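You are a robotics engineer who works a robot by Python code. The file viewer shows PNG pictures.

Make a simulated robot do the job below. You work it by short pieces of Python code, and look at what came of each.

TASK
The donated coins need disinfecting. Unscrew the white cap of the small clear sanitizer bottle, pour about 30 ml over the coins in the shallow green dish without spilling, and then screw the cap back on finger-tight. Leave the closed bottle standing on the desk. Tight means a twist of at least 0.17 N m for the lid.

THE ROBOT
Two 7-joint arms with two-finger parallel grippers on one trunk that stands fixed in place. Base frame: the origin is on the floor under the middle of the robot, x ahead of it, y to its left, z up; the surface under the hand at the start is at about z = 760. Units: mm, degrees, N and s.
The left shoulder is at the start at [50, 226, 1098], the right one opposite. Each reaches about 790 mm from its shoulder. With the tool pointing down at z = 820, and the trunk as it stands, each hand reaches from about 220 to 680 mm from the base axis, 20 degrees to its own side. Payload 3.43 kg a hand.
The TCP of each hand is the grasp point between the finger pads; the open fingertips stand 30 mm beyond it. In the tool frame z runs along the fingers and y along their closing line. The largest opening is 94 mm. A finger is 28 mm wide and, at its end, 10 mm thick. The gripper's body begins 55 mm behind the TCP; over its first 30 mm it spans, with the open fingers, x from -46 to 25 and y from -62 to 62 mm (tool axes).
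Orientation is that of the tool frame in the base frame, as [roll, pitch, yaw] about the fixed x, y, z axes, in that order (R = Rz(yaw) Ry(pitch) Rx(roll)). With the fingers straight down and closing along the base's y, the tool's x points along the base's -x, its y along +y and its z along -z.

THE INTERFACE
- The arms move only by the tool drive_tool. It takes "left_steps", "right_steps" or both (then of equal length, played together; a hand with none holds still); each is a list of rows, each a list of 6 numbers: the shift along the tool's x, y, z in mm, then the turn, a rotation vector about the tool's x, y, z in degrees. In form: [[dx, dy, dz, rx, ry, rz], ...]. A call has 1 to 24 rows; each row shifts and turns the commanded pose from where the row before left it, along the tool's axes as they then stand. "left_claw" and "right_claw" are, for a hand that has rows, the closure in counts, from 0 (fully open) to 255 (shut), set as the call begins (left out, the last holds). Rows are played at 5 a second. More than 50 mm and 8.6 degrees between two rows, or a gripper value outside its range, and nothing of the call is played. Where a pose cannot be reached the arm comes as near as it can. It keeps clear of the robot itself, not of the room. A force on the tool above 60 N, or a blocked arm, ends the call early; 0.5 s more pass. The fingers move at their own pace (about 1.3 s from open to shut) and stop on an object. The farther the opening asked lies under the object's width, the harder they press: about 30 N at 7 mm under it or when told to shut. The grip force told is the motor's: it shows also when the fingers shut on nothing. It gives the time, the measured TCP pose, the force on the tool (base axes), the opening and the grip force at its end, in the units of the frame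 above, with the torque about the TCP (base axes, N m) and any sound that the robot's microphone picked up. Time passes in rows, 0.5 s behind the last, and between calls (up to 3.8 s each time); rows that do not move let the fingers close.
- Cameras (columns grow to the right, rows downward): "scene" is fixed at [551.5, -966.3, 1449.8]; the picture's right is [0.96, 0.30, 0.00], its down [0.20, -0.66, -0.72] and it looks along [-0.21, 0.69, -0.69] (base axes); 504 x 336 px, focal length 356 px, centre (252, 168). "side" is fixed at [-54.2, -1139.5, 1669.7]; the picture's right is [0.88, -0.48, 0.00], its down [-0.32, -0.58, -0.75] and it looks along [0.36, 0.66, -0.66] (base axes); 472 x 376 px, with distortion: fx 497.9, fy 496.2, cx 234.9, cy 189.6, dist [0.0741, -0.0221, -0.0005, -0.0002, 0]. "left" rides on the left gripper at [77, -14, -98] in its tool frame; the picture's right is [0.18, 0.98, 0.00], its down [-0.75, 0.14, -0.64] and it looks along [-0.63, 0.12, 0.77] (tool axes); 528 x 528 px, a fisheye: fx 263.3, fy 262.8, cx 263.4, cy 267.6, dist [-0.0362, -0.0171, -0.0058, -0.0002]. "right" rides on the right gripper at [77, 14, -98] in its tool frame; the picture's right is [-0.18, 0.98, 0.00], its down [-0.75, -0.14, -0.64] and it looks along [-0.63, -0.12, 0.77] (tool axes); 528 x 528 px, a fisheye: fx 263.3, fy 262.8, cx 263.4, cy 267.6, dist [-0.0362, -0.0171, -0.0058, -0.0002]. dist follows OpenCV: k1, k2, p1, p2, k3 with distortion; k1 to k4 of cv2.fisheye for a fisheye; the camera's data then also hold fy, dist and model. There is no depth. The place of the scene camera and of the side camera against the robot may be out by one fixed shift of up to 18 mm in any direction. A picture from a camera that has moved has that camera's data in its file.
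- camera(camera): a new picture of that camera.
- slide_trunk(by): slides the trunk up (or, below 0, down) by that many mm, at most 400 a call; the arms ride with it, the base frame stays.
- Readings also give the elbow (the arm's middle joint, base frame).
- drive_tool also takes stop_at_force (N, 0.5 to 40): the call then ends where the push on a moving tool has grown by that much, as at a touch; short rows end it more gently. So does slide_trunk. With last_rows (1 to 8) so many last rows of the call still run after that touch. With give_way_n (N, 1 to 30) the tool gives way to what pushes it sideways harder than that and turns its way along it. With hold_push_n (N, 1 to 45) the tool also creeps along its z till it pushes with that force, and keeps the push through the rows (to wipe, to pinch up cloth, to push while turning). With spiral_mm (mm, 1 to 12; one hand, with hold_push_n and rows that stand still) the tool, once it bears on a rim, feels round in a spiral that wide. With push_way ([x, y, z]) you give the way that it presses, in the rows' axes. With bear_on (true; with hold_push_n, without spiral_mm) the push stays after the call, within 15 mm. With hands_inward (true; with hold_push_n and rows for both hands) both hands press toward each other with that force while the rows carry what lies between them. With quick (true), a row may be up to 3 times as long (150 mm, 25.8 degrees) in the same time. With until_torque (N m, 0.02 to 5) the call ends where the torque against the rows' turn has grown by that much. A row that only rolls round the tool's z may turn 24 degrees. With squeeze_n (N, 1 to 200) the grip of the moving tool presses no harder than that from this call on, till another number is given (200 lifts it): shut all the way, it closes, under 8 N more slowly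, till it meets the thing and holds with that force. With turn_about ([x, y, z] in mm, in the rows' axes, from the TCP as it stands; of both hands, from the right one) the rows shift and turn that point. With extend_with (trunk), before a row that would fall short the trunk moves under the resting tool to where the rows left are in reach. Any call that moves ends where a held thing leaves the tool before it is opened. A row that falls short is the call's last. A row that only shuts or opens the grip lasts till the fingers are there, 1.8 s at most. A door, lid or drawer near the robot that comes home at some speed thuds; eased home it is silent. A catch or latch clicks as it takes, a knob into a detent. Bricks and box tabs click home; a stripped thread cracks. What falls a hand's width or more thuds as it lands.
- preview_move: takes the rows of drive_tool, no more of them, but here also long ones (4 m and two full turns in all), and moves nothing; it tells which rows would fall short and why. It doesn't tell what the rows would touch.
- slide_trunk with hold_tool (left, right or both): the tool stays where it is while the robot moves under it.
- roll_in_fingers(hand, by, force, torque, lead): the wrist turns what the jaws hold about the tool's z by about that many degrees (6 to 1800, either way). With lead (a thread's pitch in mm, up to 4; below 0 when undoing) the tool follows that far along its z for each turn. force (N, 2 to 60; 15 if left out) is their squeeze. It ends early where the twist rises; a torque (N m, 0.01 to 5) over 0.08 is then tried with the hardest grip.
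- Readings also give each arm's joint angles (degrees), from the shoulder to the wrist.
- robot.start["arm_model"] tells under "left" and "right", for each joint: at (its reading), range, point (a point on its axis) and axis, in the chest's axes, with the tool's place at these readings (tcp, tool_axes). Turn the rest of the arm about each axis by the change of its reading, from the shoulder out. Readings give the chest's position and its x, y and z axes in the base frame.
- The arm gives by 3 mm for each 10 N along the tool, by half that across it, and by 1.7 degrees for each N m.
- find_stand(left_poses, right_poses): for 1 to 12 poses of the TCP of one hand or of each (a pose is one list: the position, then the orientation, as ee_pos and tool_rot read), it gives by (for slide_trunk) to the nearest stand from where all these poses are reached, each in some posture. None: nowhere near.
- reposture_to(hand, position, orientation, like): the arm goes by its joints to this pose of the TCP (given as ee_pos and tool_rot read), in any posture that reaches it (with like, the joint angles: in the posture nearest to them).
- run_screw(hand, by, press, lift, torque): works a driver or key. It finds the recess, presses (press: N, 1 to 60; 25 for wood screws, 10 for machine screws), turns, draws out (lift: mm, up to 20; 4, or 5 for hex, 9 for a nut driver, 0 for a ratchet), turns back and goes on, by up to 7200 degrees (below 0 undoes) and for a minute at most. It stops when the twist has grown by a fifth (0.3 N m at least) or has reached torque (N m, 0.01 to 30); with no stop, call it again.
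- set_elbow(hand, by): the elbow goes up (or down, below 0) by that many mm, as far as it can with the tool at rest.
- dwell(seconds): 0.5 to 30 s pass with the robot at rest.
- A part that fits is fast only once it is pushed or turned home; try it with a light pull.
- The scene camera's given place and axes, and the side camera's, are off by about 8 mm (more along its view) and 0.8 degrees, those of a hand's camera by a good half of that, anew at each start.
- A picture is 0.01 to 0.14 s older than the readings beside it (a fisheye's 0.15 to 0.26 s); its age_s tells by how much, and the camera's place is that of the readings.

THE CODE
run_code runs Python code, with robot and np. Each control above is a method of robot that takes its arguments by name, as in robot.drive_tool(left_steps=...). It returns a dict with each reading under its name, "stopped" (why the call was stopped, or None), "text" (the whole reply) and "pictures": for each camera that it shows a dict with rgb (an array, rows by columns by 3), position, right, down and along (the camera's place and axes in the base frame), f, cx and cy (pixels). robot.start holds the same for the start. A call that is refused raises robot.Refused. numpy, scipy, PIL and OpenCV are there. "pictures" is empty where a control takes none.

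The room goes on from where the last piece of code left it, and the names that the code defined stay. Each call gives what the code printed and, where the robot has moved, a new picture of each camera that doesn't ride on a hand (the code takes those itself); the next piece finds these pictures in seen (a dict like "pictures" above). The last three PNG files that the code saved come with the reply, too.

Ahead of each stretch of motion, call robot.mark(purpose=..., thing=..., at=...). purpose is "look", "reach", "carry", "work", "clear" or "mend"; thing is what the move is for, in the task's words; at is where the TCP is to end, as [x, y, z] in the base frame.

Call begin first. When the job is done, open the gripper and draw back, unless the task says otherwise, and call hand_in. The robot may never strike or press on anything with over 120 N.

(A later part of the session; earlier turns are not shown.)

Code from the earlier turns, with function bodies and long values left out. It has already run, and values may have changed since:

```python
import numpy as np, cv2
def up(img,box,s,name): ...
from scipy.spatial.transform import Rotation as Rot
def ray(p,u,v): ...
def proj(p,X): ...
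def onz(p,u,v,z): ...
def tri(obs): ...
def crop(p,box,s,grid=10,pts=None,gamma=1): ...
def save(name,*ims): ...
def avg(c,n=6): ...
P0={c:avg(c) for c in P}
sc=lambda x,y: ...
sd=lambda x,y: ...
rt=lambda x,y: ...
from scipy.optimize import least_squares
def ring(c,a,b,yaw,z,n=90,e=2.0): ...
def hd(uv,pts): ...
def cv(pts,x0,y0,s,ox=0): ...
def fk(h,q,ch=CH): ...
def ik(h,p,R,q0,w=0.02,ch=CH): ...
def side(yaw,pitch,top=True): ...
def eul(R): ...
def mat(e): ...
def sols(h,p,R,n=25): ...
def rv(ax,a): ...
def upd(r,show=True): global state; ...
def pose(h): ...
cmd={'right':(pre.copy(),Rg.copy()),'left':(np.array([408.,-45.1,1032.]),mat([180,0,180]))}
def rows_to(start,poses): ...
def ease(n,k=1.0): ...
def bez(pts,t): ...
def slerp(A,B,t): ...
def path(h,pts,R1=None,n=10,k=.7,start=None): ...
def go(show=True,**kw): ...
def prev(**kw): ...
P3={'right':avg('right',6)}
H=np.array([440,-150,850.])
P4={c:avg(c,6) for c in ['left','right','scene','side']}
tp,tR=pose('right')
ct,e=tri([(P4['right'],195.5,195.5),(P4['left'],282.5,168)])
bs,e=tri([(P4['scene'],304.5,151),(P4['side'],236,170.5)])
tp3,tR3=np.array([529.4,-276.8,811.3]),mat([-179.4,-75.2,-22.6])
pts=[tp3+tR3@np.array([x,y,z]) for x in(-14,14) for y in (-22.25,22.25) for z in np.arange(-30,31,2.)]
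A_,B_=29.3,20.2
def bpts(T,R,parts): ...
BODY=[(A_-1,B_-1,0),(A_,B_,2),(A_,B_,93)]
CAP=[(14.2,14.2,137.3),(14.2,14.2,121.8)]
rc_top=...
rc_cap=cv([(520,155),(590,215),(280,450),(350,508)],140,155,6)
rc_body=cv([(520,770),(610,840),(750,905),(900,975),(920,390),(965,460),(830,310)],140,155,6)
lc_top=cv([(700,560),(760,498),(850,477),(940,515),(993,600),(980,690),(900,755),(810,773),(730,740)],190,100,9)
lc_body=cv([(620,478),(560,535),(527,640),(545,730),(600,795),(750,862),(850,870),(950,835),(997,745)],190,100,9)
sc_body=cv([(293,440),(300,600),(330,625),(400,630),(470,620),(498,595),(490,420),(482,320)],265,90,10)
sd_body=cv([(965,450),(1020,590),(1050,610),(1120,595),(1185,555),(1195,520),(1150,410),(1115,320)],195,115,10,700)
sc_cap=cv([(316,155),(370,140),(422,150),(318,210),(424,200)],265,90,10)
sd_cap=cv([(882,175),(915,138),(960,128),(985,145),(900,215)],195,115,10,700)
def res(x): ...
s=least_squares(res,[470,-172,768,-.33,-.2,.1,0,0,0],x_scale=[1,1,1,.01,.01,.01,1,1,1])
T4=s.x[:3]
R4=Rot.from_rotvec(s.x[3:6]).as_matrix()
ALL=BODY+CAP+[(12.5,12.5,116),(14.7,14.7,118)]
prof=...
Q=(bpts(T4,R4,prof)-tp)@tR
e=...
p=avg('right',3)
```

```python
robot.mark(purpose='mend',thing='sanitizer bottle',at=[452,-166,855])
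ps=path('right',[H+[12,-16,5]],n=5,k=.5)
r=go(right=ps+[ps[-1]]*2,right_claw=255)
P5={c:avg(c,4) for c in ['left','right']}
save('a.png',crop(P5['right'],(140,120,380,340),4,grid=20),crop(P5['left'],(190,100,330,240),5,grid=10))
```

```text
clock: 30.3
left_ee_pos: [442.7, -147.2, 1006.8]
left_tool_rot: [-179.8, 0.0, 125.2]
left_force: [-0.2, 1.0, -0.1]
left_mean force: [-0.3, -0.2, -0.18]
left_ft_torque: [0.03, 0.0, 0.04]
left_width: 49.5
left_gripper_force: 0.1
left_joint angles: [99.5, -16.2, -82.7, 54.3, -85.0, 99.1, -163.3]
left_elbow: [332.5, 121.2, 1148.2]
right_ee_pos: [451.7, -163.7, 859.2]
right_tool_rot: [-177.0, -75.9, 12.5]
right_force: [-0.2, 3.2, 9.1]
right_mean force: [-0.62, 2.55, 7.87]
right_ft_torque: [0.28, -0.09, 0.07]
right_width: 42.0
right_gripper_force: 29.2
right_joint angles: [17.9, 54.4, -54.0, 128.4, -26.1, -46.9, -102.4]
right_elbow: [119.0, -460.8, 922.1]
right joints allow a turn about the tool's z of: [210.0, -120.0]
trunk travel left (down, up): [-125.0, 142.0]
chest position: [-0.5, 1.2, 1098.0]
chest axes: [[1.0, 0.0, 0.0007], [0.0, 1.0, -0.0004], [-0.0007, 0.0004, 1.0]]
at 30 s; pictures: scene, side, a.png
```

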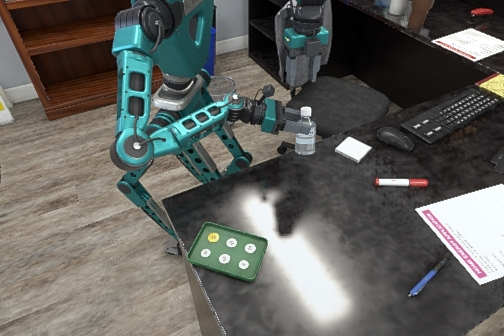

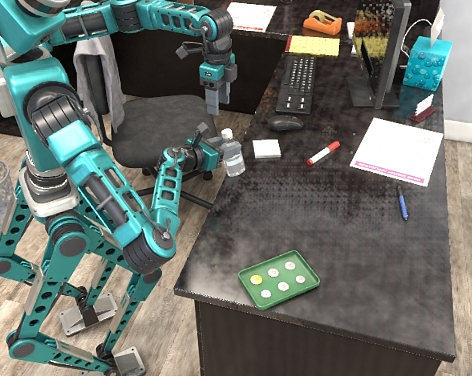

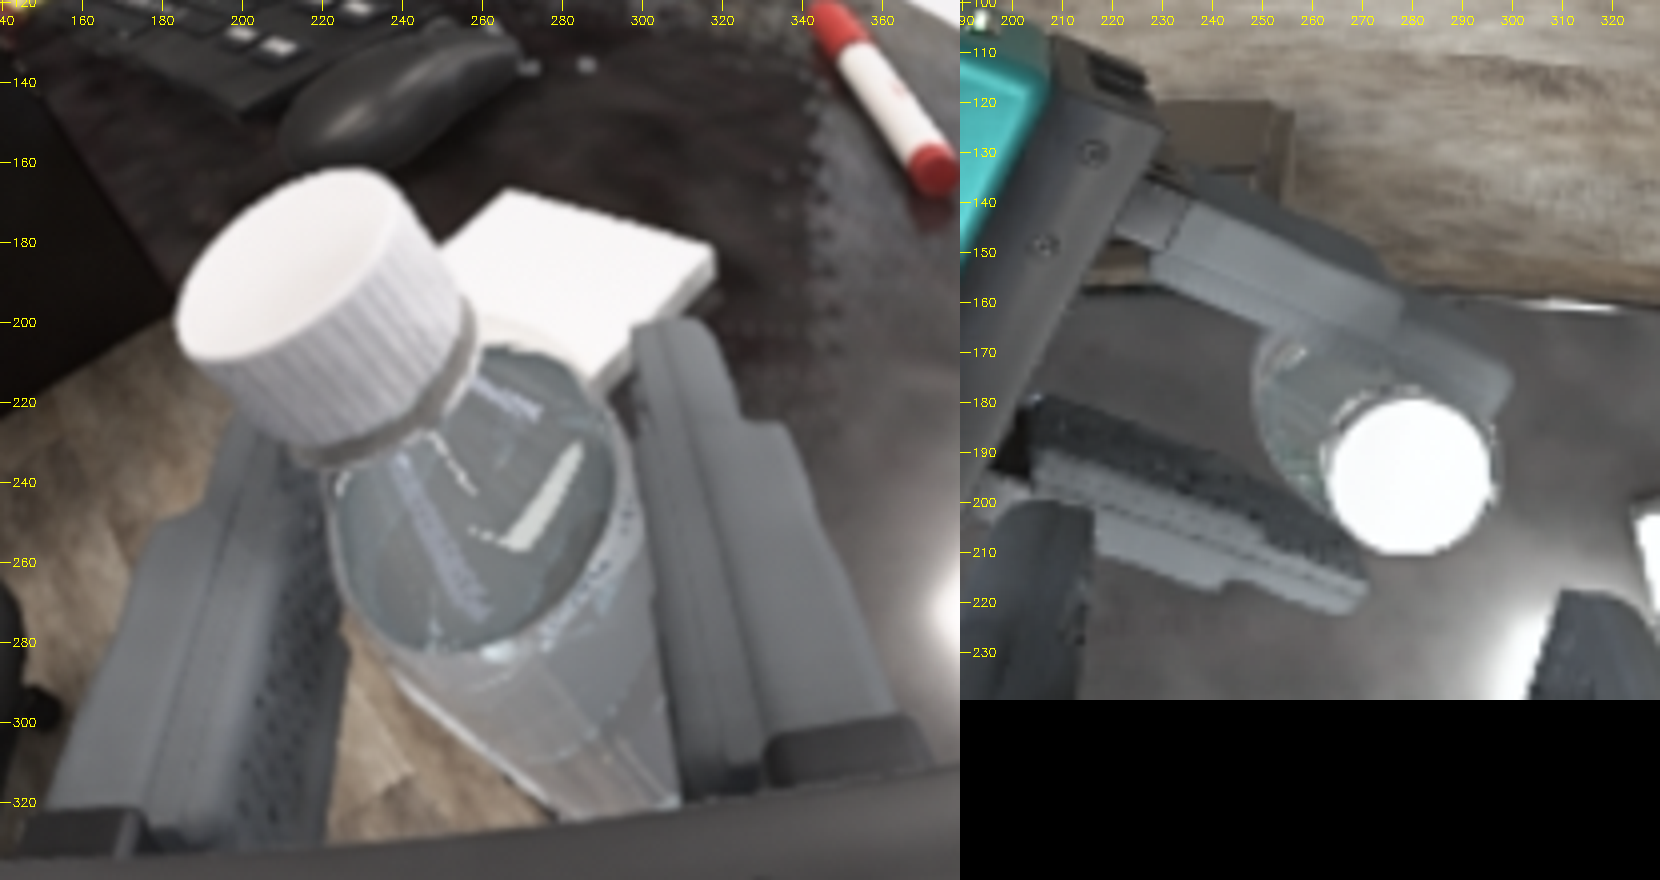

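```python
tp,tR=pose('right')
rc_top=cv([(176,320),(200,260),(270,195),(340,168),(380,178),(385,210),(350,275),(280,335),(215,360),(188,350)],140,120,4)
rc_cap=cv([(420,220),(460,285),(230,395),(280,440)],140,120,4)
rc_body=cv([(345,615),(395,680),(470,755),(550,818),(610,385),(635,450),(570,335)],140,120,4)
lc_top=cv([(1330,470),(1360,415),(1410,398),(1470,420),(1491,475),(1465,535),(1405,556),(1350,535)],190,100,5,960)
lc_body=cv([(1262,335),(1251,380),(1268,440),(1310,495),(1502,470)],190,100,5,960)
def res(x):
    T=x[:3];R=Rot.from_rotvec(x[3:6]).as_matrix(); dl=np.array([-.9,-6.3,-1.2])+x[6:]; r=[]
    r+=list(hd(proj(P5['right'],bpts(T,R,CAP[:1])),rc_top))+list(hd(proj(P5['right'],bpts(T,R,CAP)),rc_cap))+list(hd(proj(P5['right'],bpts(T,R,BODY)),rc_body))
    r+=list(hd(proj(P5['left'],bpts(T+dl,R,CAP[:1])),lc_top))+list(hd(proj(P5['left'],bpts(T+dl,R,BODY)),lc_body))
    r+=list(x[6:]*.6)
    return np.array(r)
s=least_squares(res,np.r_[T4,-.2,-.15,.1,0,0,0],x_scale=[1,1,1,.01,.01,.01,1,1,1])
T5=s.x[:3];R5=Rot.from_rotvec(s.x[3:6]).as_matrix()
print(s.x,np.std(s.fun)); print('axis',R5[:,2]*100,'tilt',np.degrees(np.arccos(R5[2,2])),'major',R5[:,0]*100,'lowest',bpts(T5,R5,BODY)[bpts(T5,R5,BODY)[:,2].argmin()])
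print('in tool: base',tR.T@(T5-tp),'axis',tR.T@R5[:,2]*100,'major',tR.T@R5[:,0]*100,'at 93',tR.T@(T5+93*R5[:,2]-tp))
save('a.png',crop(P5['right'],(140,120,380,340),4,grid=20,pts=proj(P5['right'],bpts(T5,R5,ALL))),crop(P5['left'],(220,120,320,220),7,pts=proj(P5['left'],bpts(T5+s.x[6:]+[-.9,-6.3,-1.2],R5,ALL))))
```

```text
[ 479.5 -174.2  763.8   -0.2   -0.1   -0.     1.5    3.2   -0.6] 0.9451892346539968
axis [-11.3  22.7  96.7] tilt 14.660066873621444 major [99.3 -0.7 11.7] lowest [ 462.7 -159.4  758.3]
in tool: base [-86.5  18.8  46.5] axis [ 92.3 -26.1 -28.2] major [35.  26.9 89.7] at 93 [-0.6 -5.5 20.3]
at 30 s; pictures: a.png
```

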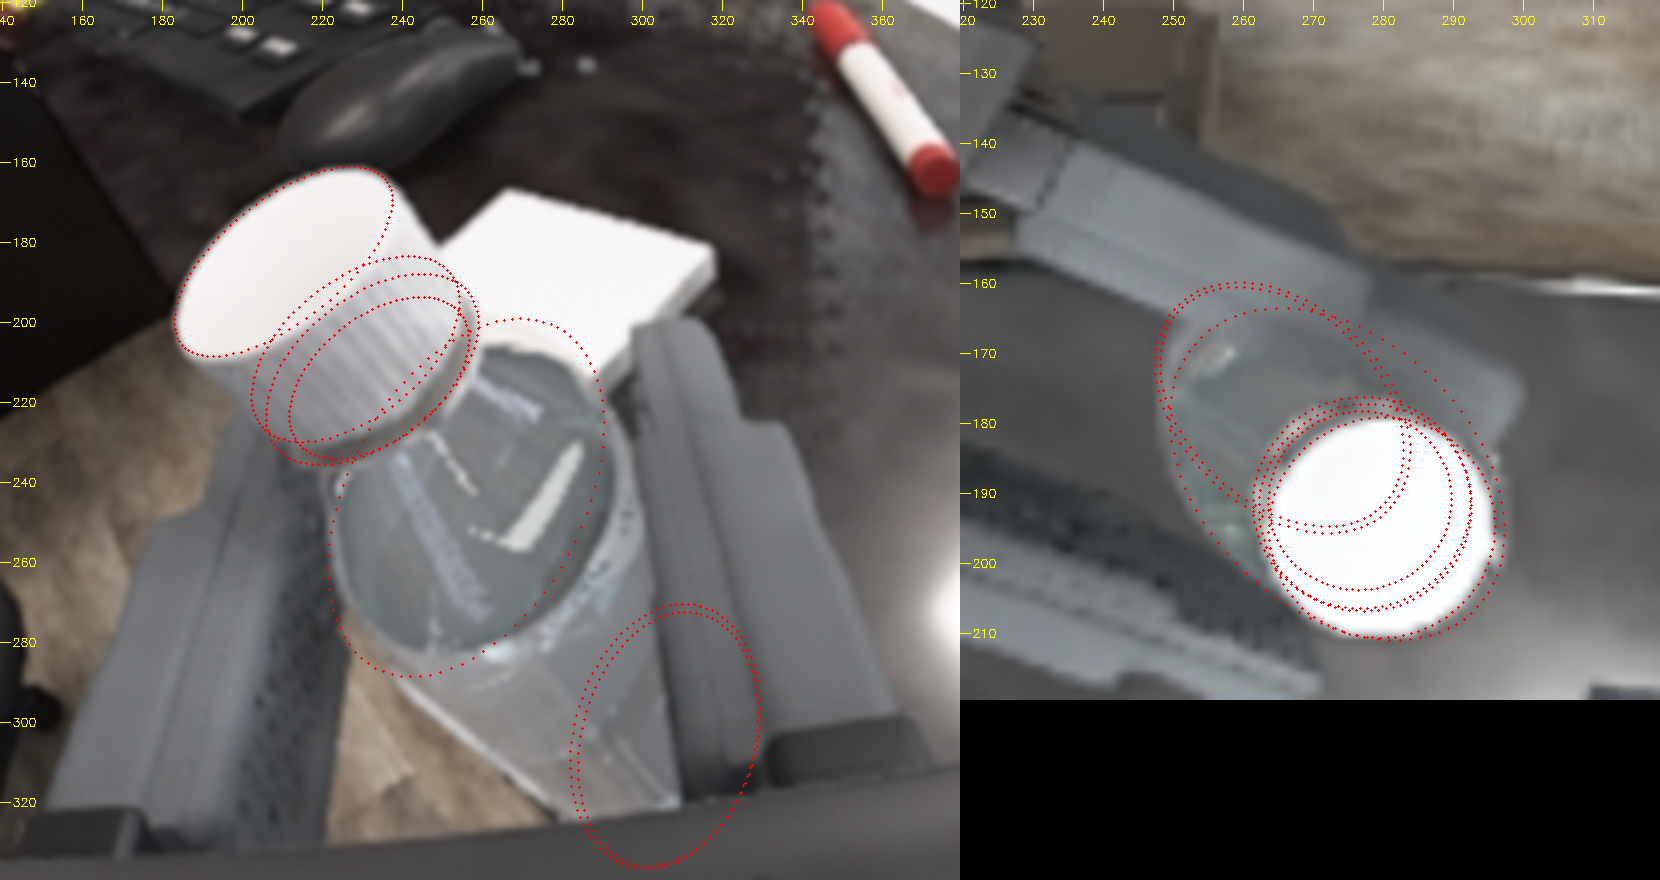

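```python
robot.mark(purpose='mend',thing='sanitizer bottle',at=[464,-184,856])
ps=path('right',[H+[24,-34,6]],n=5,k=.5)
r=go(right=ps+[ps[-1]]*2)
P6={c:avg(c,4) for c in ['left','right']}
save('a.png',crop(P6['right'],(140,120,380,340),4,grid=20),crop(P6['left'],(190,120,330,260),6,grid=10))
```

```text
clock: 32.1
left_ee_pos: [443.0, -147.4, 1006.7]
left_tool_rot: [-179.8, 0.0, 125.2]
left_force: [0.4, 0.0, 0.5]
left_mean force: [-0.03, 0.07, 0.36]
left_ft_torque: [0.0, 0.0, 0.02]
left_width: 49.5
left_gripper_force: 0.0
left_joint angles: [99.5, -16.2, -82.7, 54.3, -85.0, 99.1, -163.3]
left_elbow: [332.5, 121.2, 1148.2]
right_ee_pos: [464.0, -181.8, 856.9]
right_tool_rot: [-178.7, -75.2, 14.0]
right_force: [-1.1, 1.5, 2.6]
right_mean force: [-1.0, 1.41, 2.13]
right_ft_torque: [0.24, -0.05, 0.09]
right_width: 39.5
right_gripper_force: 27.4
right_joint angles: [18.7, 57.1, -52.9, 126.4, -24.1, -43.8, -101.3]
right_elbow: [118.1, -471.0, 931.7]
right joints allow a turn about the tool's z of: [220.0, -120.0]
trunk travel left (down, up): [-125.0, 142.0]
chest position: [-0.2, 0.9, 1097.9]
chest axes: [[1.0, 0.0, 0.0003], [0.0, 1.0, -0.0002], [-0.0003, 0.0002, 1.0]]
at 32 s; pictures: scene, side, a.png
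```

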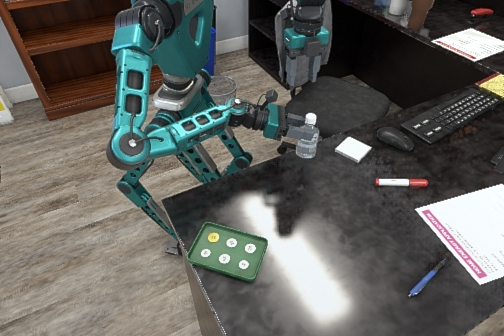

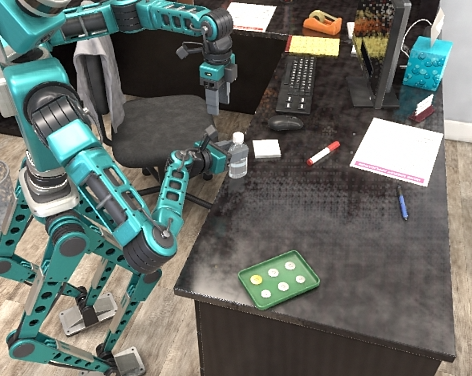

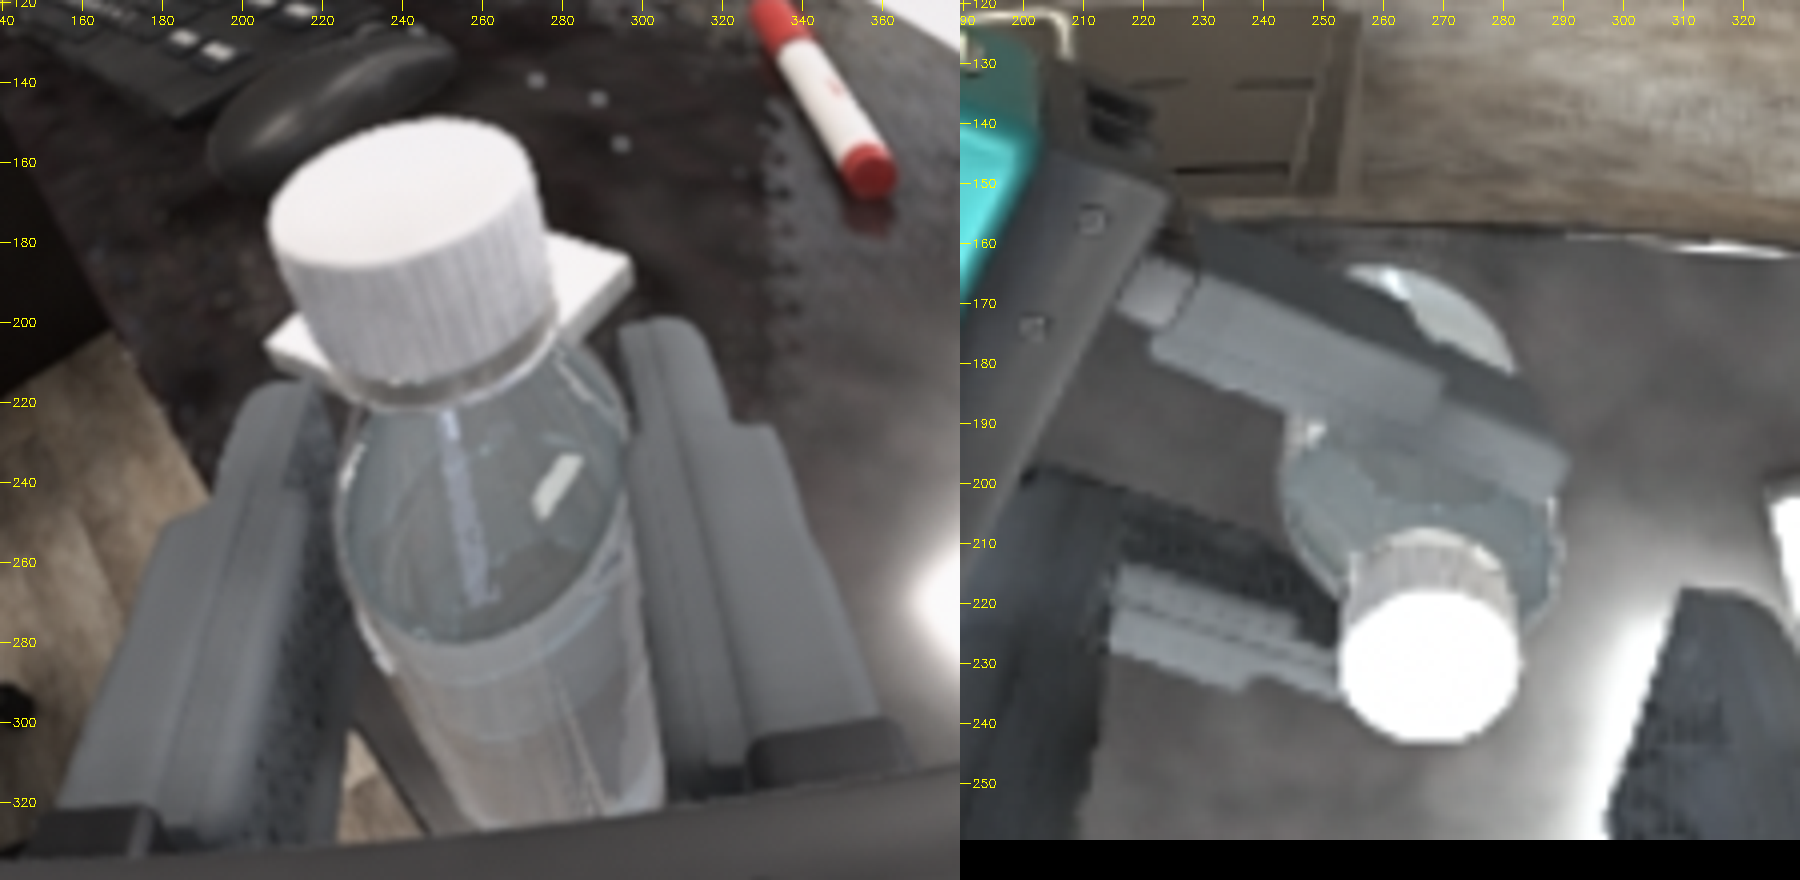

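```python
tp,tR=pose('right')
rc_top=cv([(268,225),(290,175),(360,135),(440,117),(505,130),(530,165),(495,215),(420,255),(340,267),(290,255)],140,120,4)
rc_cap=cv([(545,250),(553,290),(300,305),(320,350)],140,120,4)
rc_body=cv([(333,510),(350,600),(395,690),(440,785),(630,430),(640,560),(668,760)],140,120,4)
lc_top=cv([(1338,660),(1365,610),(1440,590),(1500,615),(1521,660),(1495,720),(1430,743),(1360,720)],190,120,6,960)
lc_body=cv([(1280,480),(1295,550),(1335,600),(1560,545),(1550,605),(1390,265),(1460,292),(1505,340)],190,120,6,960)
def res(x):
    T=x[:3];R=Rot.from_rotvec(x[3:6]).as_matrix(); dl=np.array([-.9,-6.3,-1.2])+x[6:]; r=[]
    r+=list(hd(proj(P6['right'],bpts(T,R,CAP[:1])),rc_top))+list(hd(proj(P6['right'],bpts(T,R,CAP)),rc_cap))+list(hd(proj(P6['right'],bpts(T,R,BODY)),rc_body))
    r+=list(hd(proj(P6['left'],bpts(T+dl,R,CAP[:1])),lc_top))+list(hd(proj(P6['left'],bpts(T+dl,R,BODY)),lc_body))
    r+=list(x[6:]*.6)
    return np.array(r)
s=least_squares(res,np.r_[T5,0,0,.1,0,0,0],x_scale=[1,1,1,.01,.01,.01,1,1,1])
T6=s.x[:3];R6=Rot.from_rotvec(s.x[3:6]).as_matrix()
print(s.x,np.std(s.fun)); print('axis',R6[:,2]*100,'tilt',np.degrees(np.arccos(R6[2,2])),'major yaw',np.degrees(np.arctan2(R6[1,0],R6[0,0])),'lowest',bpts(T6,R6,BODY)[bpts(T6,R6,BODY)[:,2].argmin()])
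print('in tool: base',tR.T@(T6-tp),'axis',tR.T@R6[:,2]*100,'major',tR.T@R6[:,0]*100,'at 93',tR.T@(T6+93*R6[:,2]-tp))
save('a.png',crop(P6['right'],(140,120,380,340),4,grid=20,pts=proj(P6['right'],bpts(T6,R6,ALL))),crop(P6['left'],(220,150,320,250),7,pts=proj(P6['left'],bpts(T6+s.x[6:]+[-.9,-6.3,-1.2],R6,ALL))))
```

```text
[ 480.2 -175.6  760.4   -0.     0.     0.1    2.1    1.9   -0.5] 0.5782366691188546
axis [  1.7   0.4 100. ] tilt 1.020430894753658 major yaw 2.9016205000450825 lowest [ 508.1 -171.5  759.9]
in tool: base [-88.9  -1.2  41.4] axis [ 97.1  -0.5 -23.8] major [23.4 21.4 94.8] at 93 [ 1.4 -1.7 19.3]
at 32 s; pictures: a.png
```

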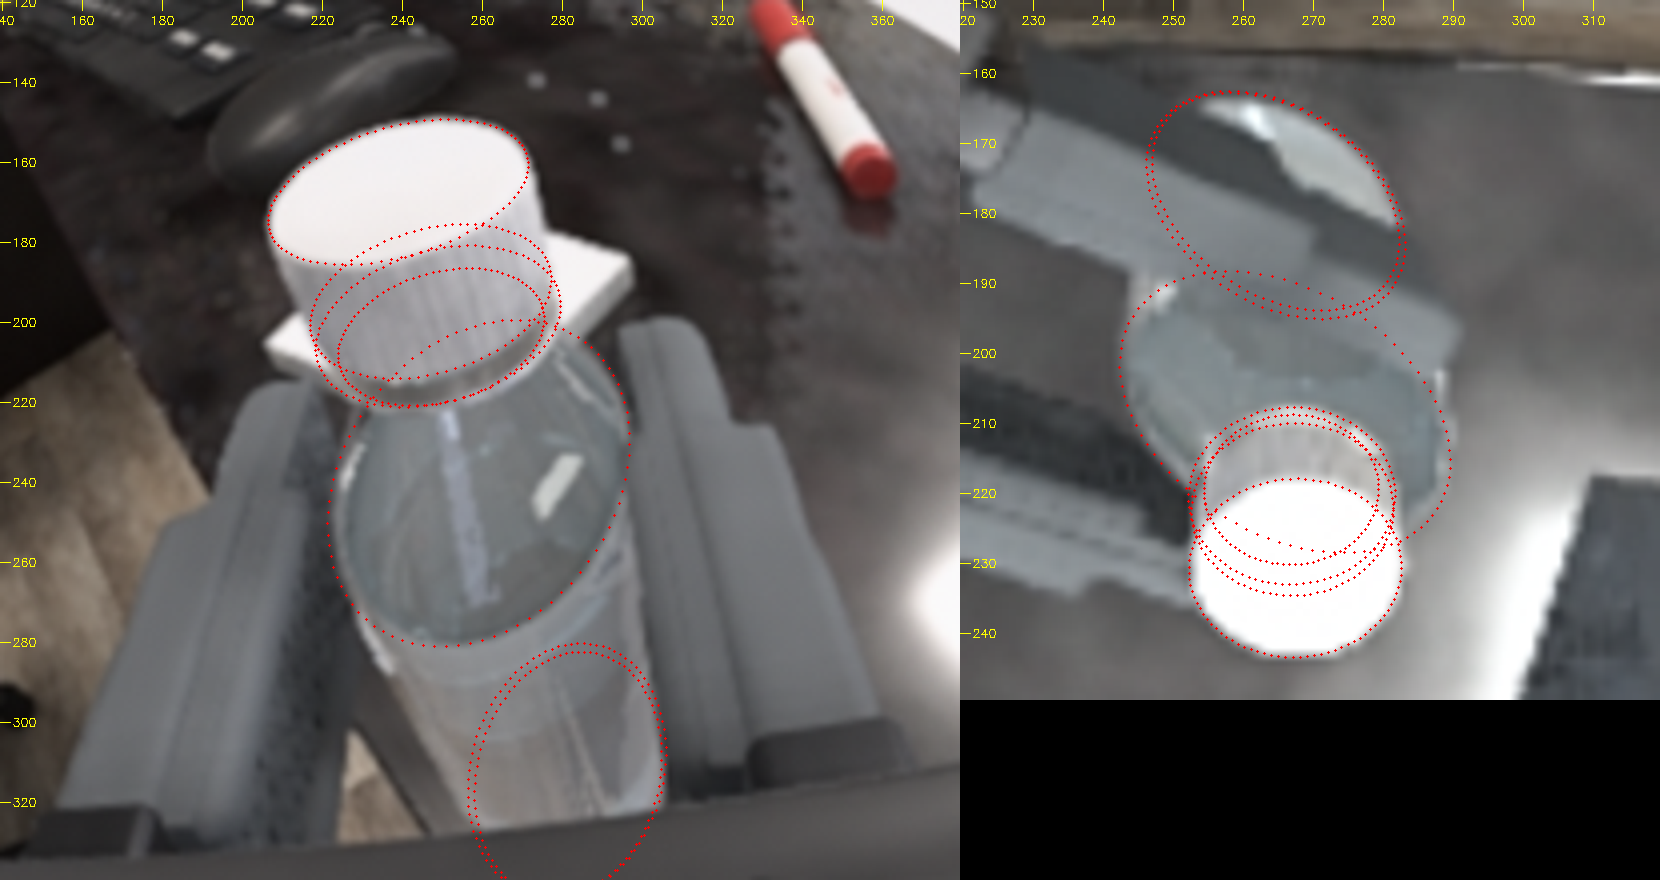

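```python
save('a.png',crop(P0['left'],(135,185,195,270),9),crop(P0['left'],(320,215,380,300),9))
save('b.png',crop(P6['left'],(185,190,245,275),9,gamma=.7),crop(P6['left'],(285,205,345,290),9,gamma=.7))
save('c.png',crop(P0['right'],(145,212,205,297),9,gamma=.8),crop(P0['right'],(330,185,390,270),9,gamma=.8))
```

```text
at 32 s; pictures: a.png, b.png, c.png
```

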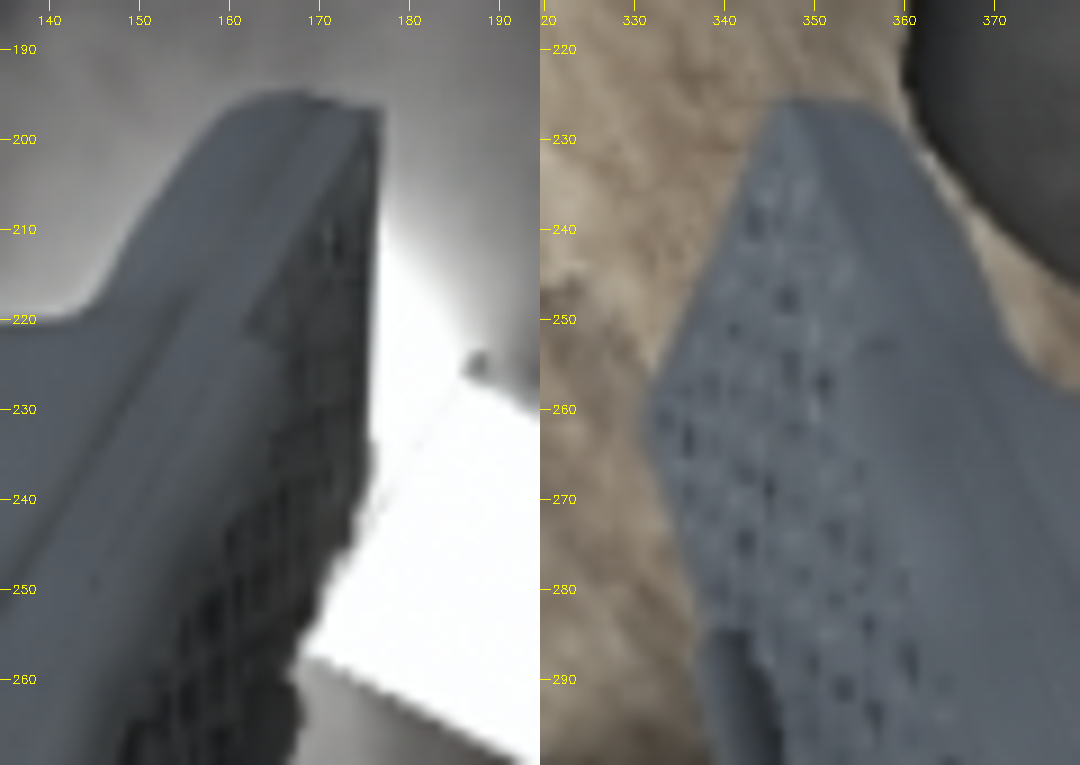

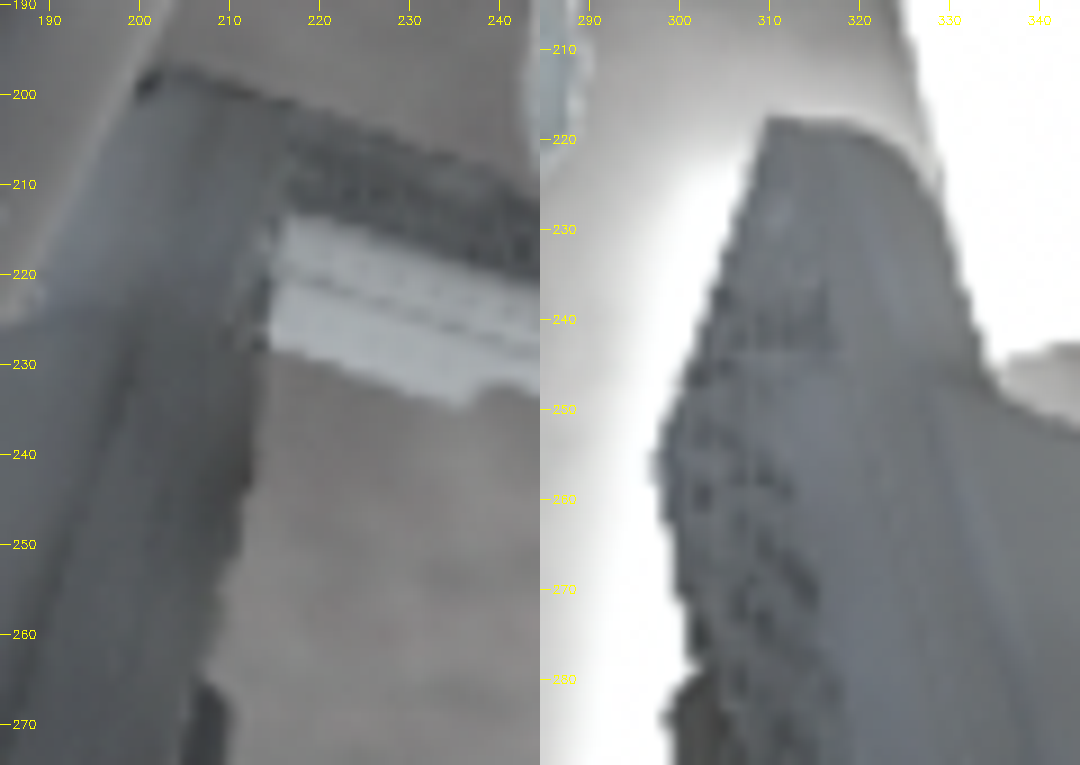

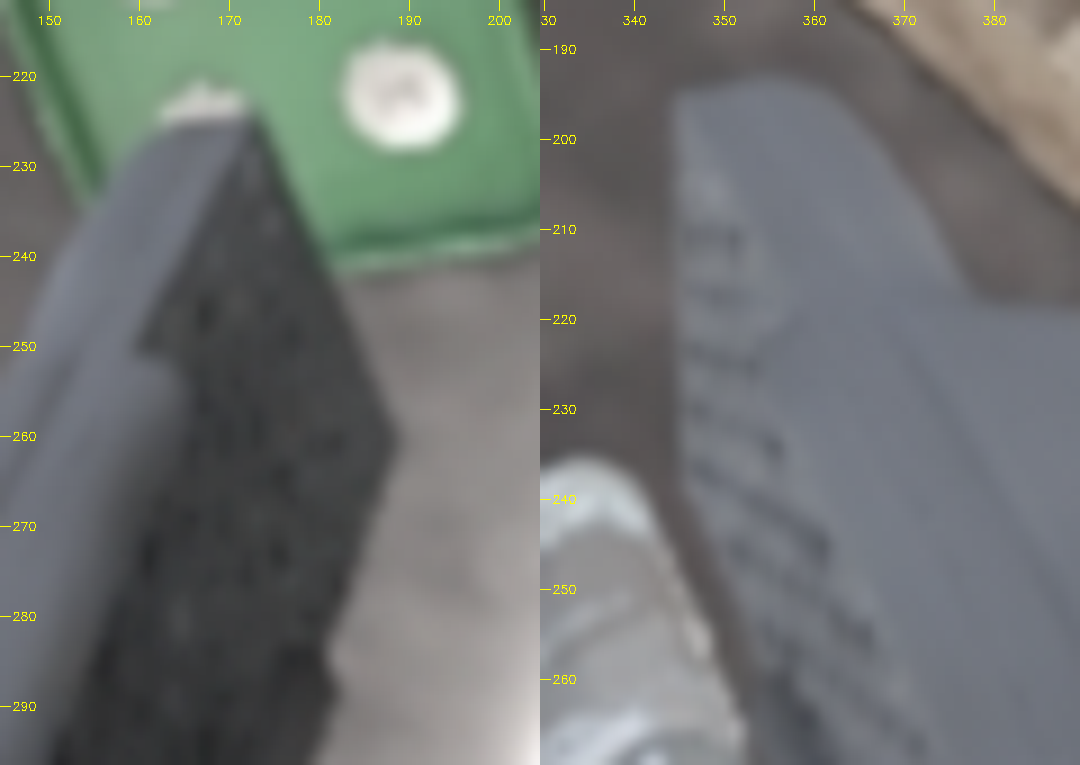

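```python
NOM={'left':dict(position=[77,-14,-98.],right=[.1836,.983,0],down=[-.7527,.1408,-.643],along=[-.632,.118,.766]),
     'right':dict(position=[77,14,-98.],right=[-.1836,.983,0],down=[-.7527,-.1408,-.643],along=[-.632,-.118,.766])}
def toolcam(h,d=np.zeros(6)):
    n=NOM[h]; Q=Rot.from_rotvec(np.radians(d[3:6])).as_matrix()
    c={k:P0[h][k] for k in('f','fy','cx','cy','dist','model')}
    c['position']=np.array(n['position'])+d[:3]
    for k in('right','down','along'): c[k]=Q@np.array(n[k])
    return c
obs={'left':[((14,-47,30),(177.2,196.5)),((-14,-47,30),(176,238)),((14,47,30),(346.2,225.3)),((-14,47,30),(330.6,261.5)),((14,24.75,30),(309.8,217.4)),((-14,24.75,30),(297,256)),((14,-24.75,30),(216.6,201.5))],
'right':[((14,-47,30),(172.8,223.5)),((-14,-47,30),(189,260.5)),((14,47,30),(344.3,195)),((-14,47,30),(345.2,238)),((14,19.75,30),(294.8,201.5)),((14,22.25,30),(299,200.5))]}
def f(x):
    r=[]
    for i,h in enumerate(('left','right')):
        d=x[6*i:6*i+6]; c=toolcam(h,d)
        for X,uv in obs[h]:
            X=np.array(X,float); X[1]+=np.sign(X[1])*x[12]
            r+=list((proj(c,X)[0]-uv)/.5)
        r+=list(d[:3]/3)+list(d[3:]/.35)
    return np.r_[r,x[12]/1.5]
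s=least_squares(f,np.zeros(13)); print(s.x[:6],s.x[6:12],s.x[12],np.std(s.fun))
CAL={'left':s.x[:6],'right':s.x[6:12]}; TC={h:toolcam(h,CAL[h]) for h in CAL}
def ony(c,u,v,y):
    o,d=ray(c,u,v); return o+d*(y-o[1])/d[1]
print('rib end',ony(TC['right'],159.5,250.5,-47-s.x[12]),ony(TC['right'],180.5,284,-47-s.x[12]),ony(TC['left'],161.5,221.5,-47-s.x[12]),ony(TC['left'],337.5,284.5,47+s.x[12]))
def tc(h,p): return {**TC[h],'rgb':p['rgb']}
# bottle in the right tool's frame
def fit_tool(c,top,cap,bod,x0):
    def res(x):
        T=x[:3];R=Rot.from_rotvec(x[3:6]).as_matrix()@RB0
        return np.r_[hd(proj(c,bpts(T,R,CAP[:1])),top),hd(proj(c,bpts(T,R,CAP)),cap),hd(proj(c,bpts(T,R,BODY)),bod)]
    s=least_squares(res,x0,x_scale=[1,1,1,.01,.01,.01]); return s.x[:3],Rot.from_rotvec(s.x[3:6]).as_matrix()@RB0,np.std(s.fun)
RB0=np.array([[0,0,1],[0,-1,0],[1,0,0.]])
T,R,e=fit_tool(TC['right'],rc_top,rc_cap,rc_body,[-89,0,41,0,.24,0]); print(T,R[:,2]*100,R[:,0]*100,T+93*R[:,2],e); print('base',tp+tR@T,'top',tp+tR@(T+137.3*R[:,2]))
```

```text
[ 1.2  1.4  0.7  0.  -0.  -0.3] [-1.2  1.9  2.4  0.1 -0.  -0.2] 1.330919928621959 0.45447733624409475
rib end [ 13.6 -48.3   4.4] [-13.4 -48.3   8.2] [ 13.6 -48.3   3.4] [-13.7  48.3   8.7]
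[-89.1   0.2  43.2] [ 97.2  -0.5 -23.4] [23.1 16.3 95.9] [ 1.3 -0.3 21.4] 0.5722088723614636
base [ 482.2 -176.5  759.7] top [ 485.2 -175.7  897. ]
at 32 s; pictures: none, as the robot has not moved
```

```python
B1=np.array([482.3,-177.2,760.]); Rg2=side(4.5,8)
G2=B1+[0,0,55]-21.5*Rg2[:,2]; print(G2)
robot.mark(purpose='mend',thing='sanitizer bottle',at=G2.tolist())
r=go(right=[cmd['right']],right_claw=90,show=False); print(r['right_width'],r['right_force'])
r=go(right=path('right',[G2],Rg2,n=5))
P7={c:avg(c,4) for c in ['left','right']}
Tt=Rg2.T@(B1-G2); Rt=Rg2.T@rv([0,0,1],4.5)
save('a.png',crop(P7['right'],(130,50,370,340),4,grid=20,pts=proj(TC['right'],bpts(Tt,Rt,ALL))),crop(P7['left'],(190,120,330,260),6,grid=10))
```

```text
[ 461.1 -178.9  818. ]
60.8 [-0.7, -0.2, 0.2]
clock: 34.3
left_ee_pos: [443.1, -147.5, 1006.4]
left_tool_rot: [-179.8, 0.0, 125.2]
left_force: [-0.9, 0.7, -0.5]
left_ft_torque: [0.0, -0.04, 0.01]
left_width: 49.5
left_gripper_force: 0.2
left_joint angles: [99.5, -16.2, -82.7, 54.3, -85.0, 99.1, -163.3]
left_elbow: [332.5, 121.2, 1148.2]
right_ee_pos: [460.6, -179.8, 817.3]
right_tool_rot: [178.2, -82.1, 6.2]
right_force: [0.2, -0.3, 0.0]
right_ft_torque: [0.05, 0.04, 0.03]
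right_width: 60.8
right_gripper_force: 0.0
right_joint angles: [9.5, 45.0, -51.8, 118.6, -48.1, -51.5, -92.5]
right_elbow: [98.7, -430.9, 878.0]
right joints allow a turn about the tool's z of: [220.0, -100.0]
trunk travel left (down, up): [-125.0, 142.0]
chest position: [-0.0, 0.8, 1097.9]
chest axes: [[1.0, 0.0, 0.0001], [0.0, 1.0, 0.0], [-0.0001, 0.0, 1.0]]
at 34 s; pictures: scene, side, a.png
```

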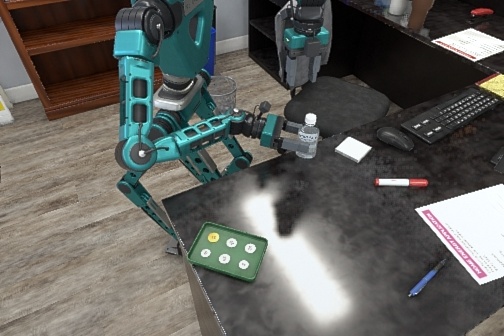

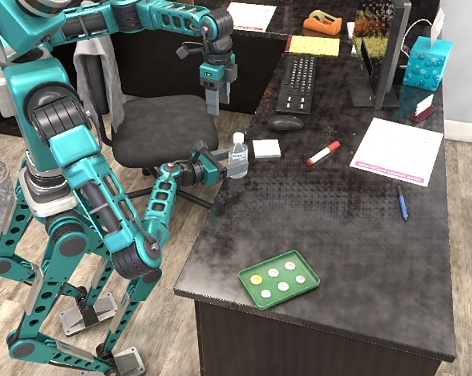

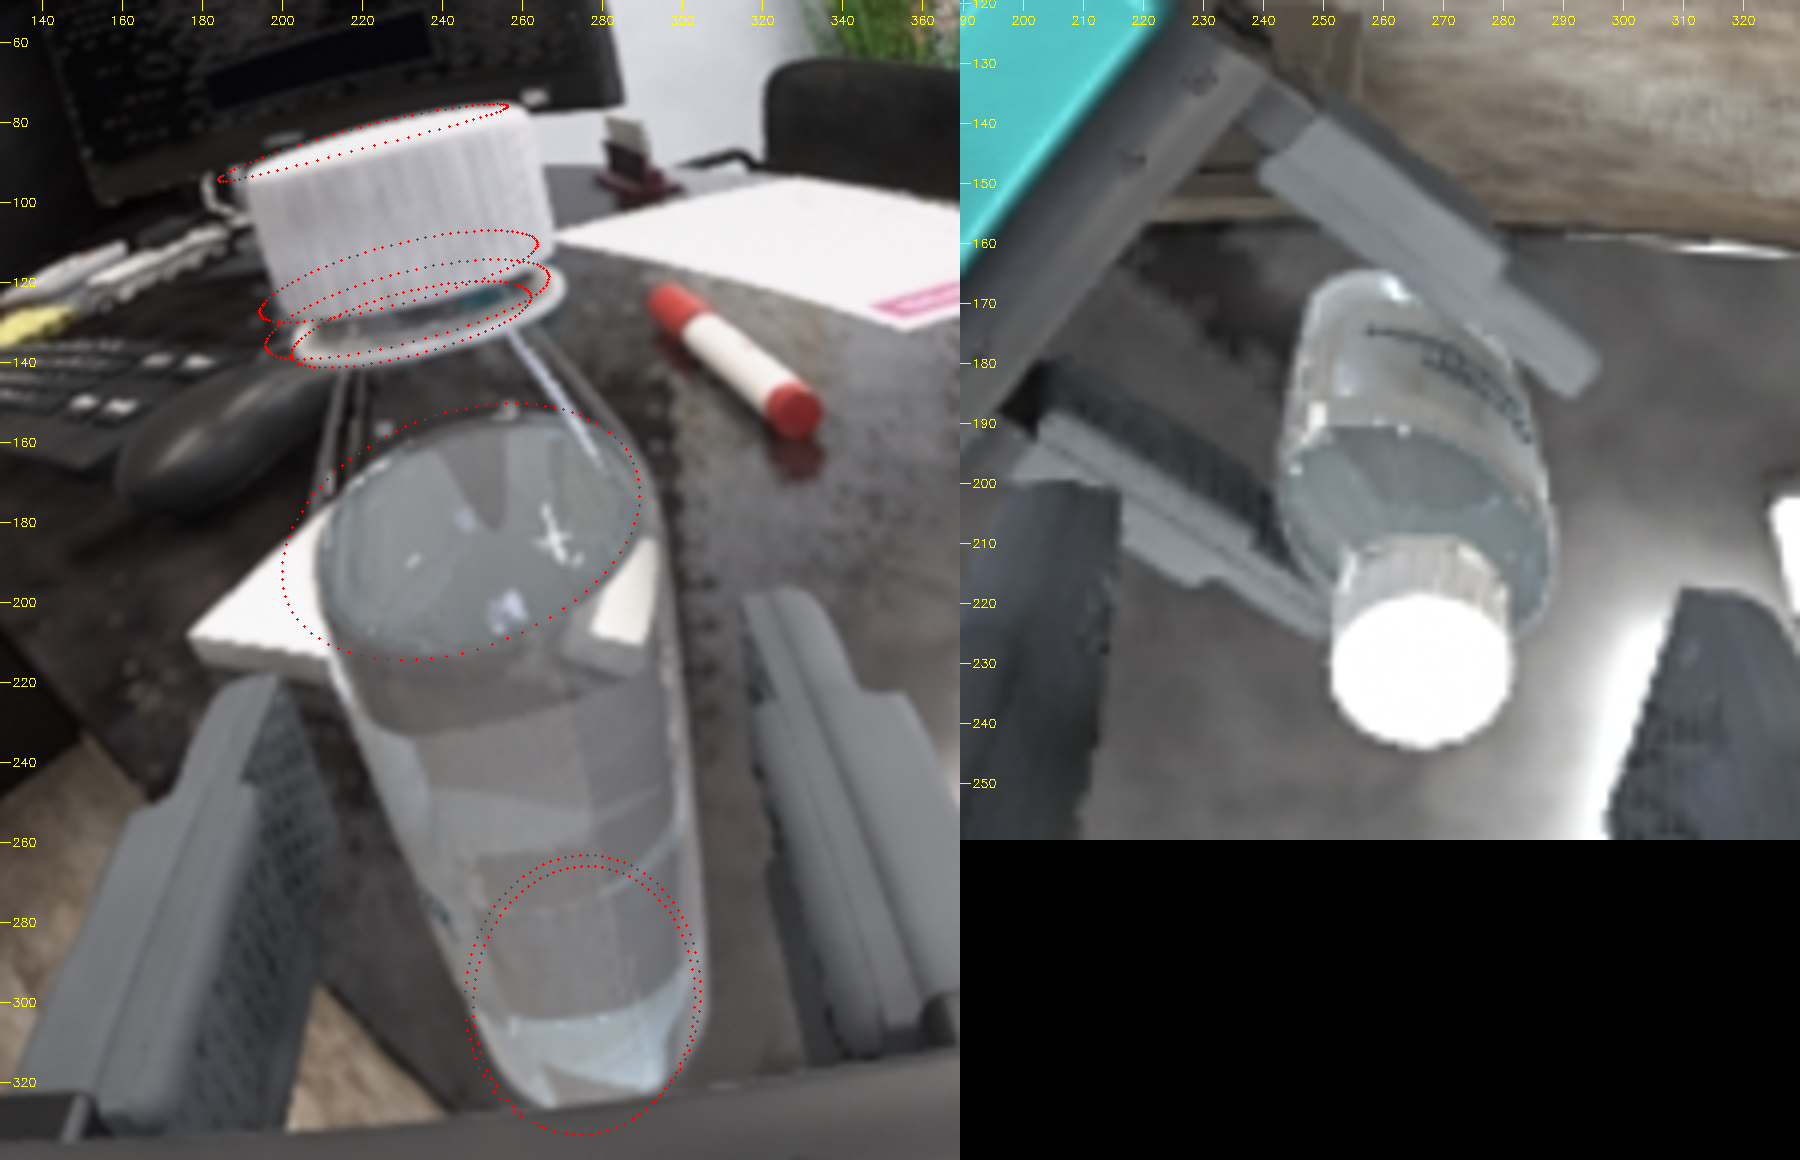

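```python
top=cv([(245,180),(300,152),(380,124),(460,108),(515,107),(470,128),(380,155),(300,175)],130,50,4)
cap=cv([(256,230),(278,305),(540,165),(555,245),(400,310),(480,286),(330,321)],130,50,4)
bod=cv([(315,590),(335,685),(400,845),(460,985),(500,1065),(660,1085),(703,1020),(700,850),(680,650),(660,500)],130,50,4)
T,R,e=fit_tool(TC['right'],top,cap,bod,[-56,0,29,0,.14,0]); print(T,R[:,2]*100,R[:,0]*100,e)
mid=T+R[:,2]*(-T[0]/R[0,2]); print('axis at x=0',mid)
G3=G2+Rg2@np.array([0,mid[1],np.clip(mid[2]-21.5,-3,3)]); print(G3)
r=go(right=path('right',[G3],n=1),right_claw=255,show=False); 
r=go(right=[cmd['right']],right_claw=255,show=False); print(r['right_width'],r['right_gripper_force'],r['right_force'])
r=go(right=path('right',[G3+[0,0,12]],n=3))
r=upd(robot.dwell(seconds=4),False); print(r['right_mean force'],r['right_width'])
P8={c:avg(c,4) for c in ['left','right']}
save('a.png',crop(P7['right'],(130,50,370,340),3,grid=20),crop(P8['right'],(130,50,370,340),3,grid=20))
```

```text
[-54.7   2.7  32.7] [ 98.8  -0.7 -15.4] [15.4 12.1 98.1] 0.8376645035373311
axis at x=0 [ 0.   2.3 24.1]
[ 463.9 -181.   817.6]
40.1 30.3 [0.1, -0.1, 0.3]
clock: 36.3
left_ee_pos: [442.5, -146.9, 1005.5]
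left_tool_rot: [-179.8, 0.0, 125.2]
left_force: [0.5, 0.4, -0.8]
left_ft_torque: [0.01, 0.02, -0.03]
left_width: 49.5
left_gripper_force: 0.0
left_joint angles: [99.5, -16.2, -82.7, 54.3, -85.0, 99.1, -163.3]
left_elbow: [332.5, 121.2, 1148.2]
right_ee_pos: [463.6, -179.9, 828.9]
right_tool_rot: [179.6, -81.9, 5.0]
right_force: [-0.1, -0.1, -2.6]
right_ft_torque: [-0.03, 0.09, 0.01]
right_width: 40.1
right_gripper_force: 30.1
right_joint angles: [10.7, 45.8, -51.3, 120.2, -45.4, -51.9, -94.1]
right_elbow: [102.6, -431.8, 880.9]
right joints allow a turn about the tool's z of: [210.0, -90.0]
trunk travel left (down, up): [-125.0, 142.0]
chest position: [0.3, -0.0, 1098.2]
chest axes: [[1.0, 0.0, -0.0002], [0.0, 1.0, 0.0001], [0.0002, -0.0001, 1.0]]
[-0.06, -0.12, -3.24] 40.1
at 40 s; pictures: scene, side, a.png
```

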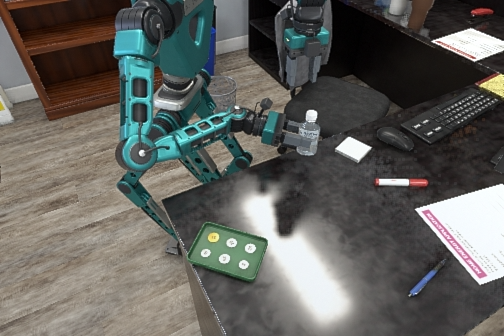

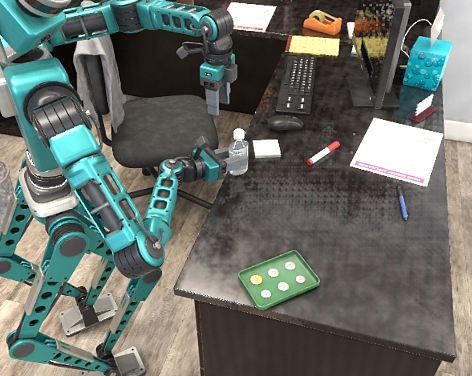

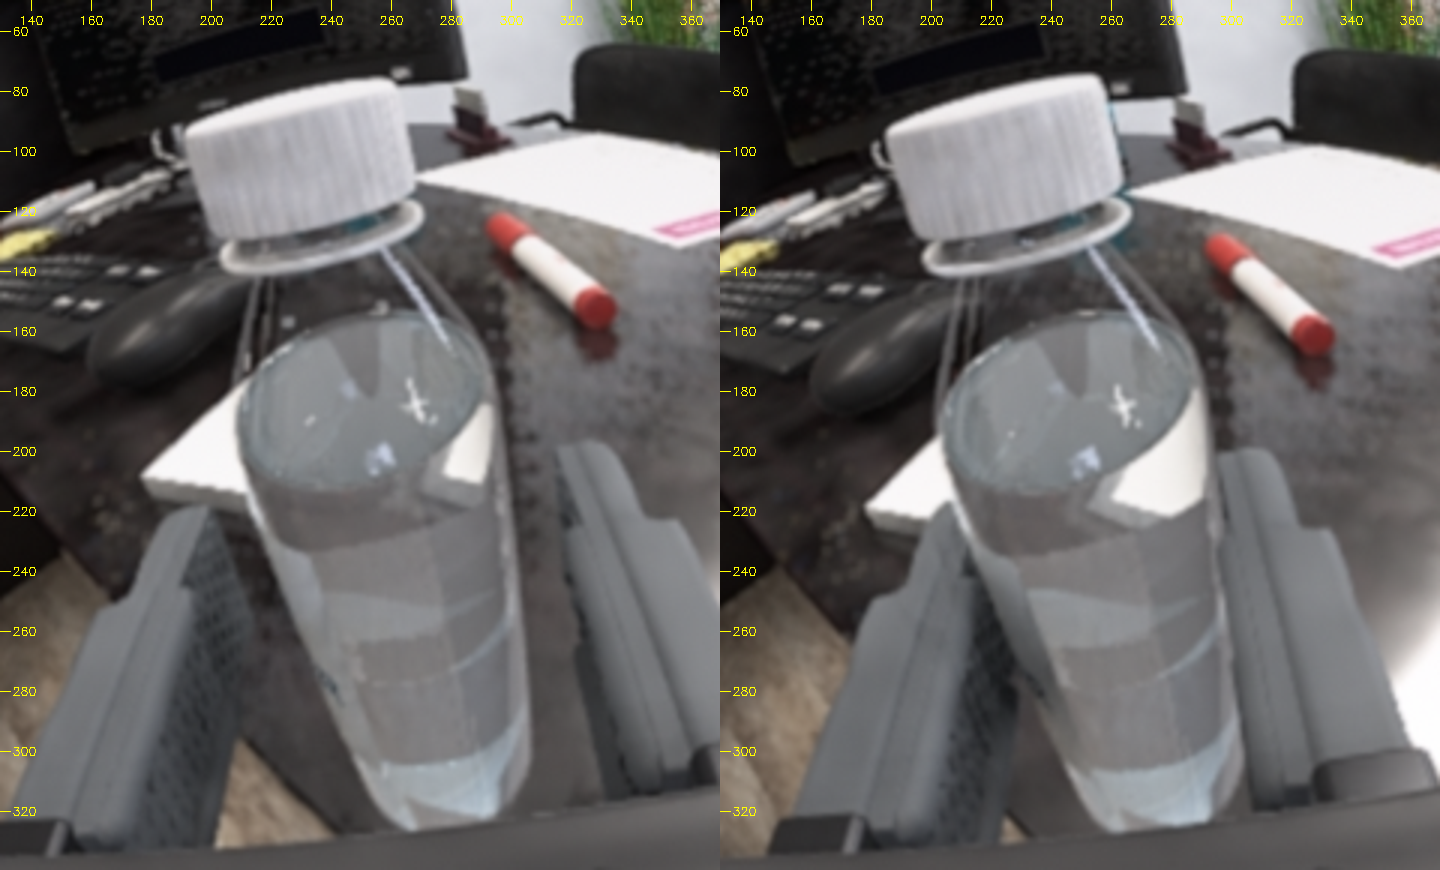

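```python
r=upd(robot.dwell(seconds=20),False); print(r['right_mean force'],r['right_width'])
P9={c:avg(c,8) for c in ['left','right']}
def shift(a,b,box):
    x0,y0,x1,y1=box; g=lambda p:cv2.cvtColor(p['rgb'][y0:y1,x0:x1],cv2.COLOR_RGB2GRAY).astype(np.float32)
    W=np.eye(2,3,dtype=np.float32); cc,W=cv2.findTransformECC(g(a),g(b),W,cv2.MOTION_TRANSLATION); return round(cc,3),W[:,2].round(2).tolist()
print(shift(P8['right'],P9['right'],(190,80,265,142)))
save('a.png',crop(P9['right'],(170,60,320,220),8,grid=10))
save('b.png',crop(P9['right'],(190,190,330,335),8,grid=10))
save('c.png',crop(P9['left'],(215,145,315,265),9,grid=10))
```

```text
[-0.04, 0.0, -3.26] 40.1
(0.999, [-0.07999999821186066, 0.05000000074505806])
at 60 s; pictures: scene, side, a.png, b.png, c.png
```

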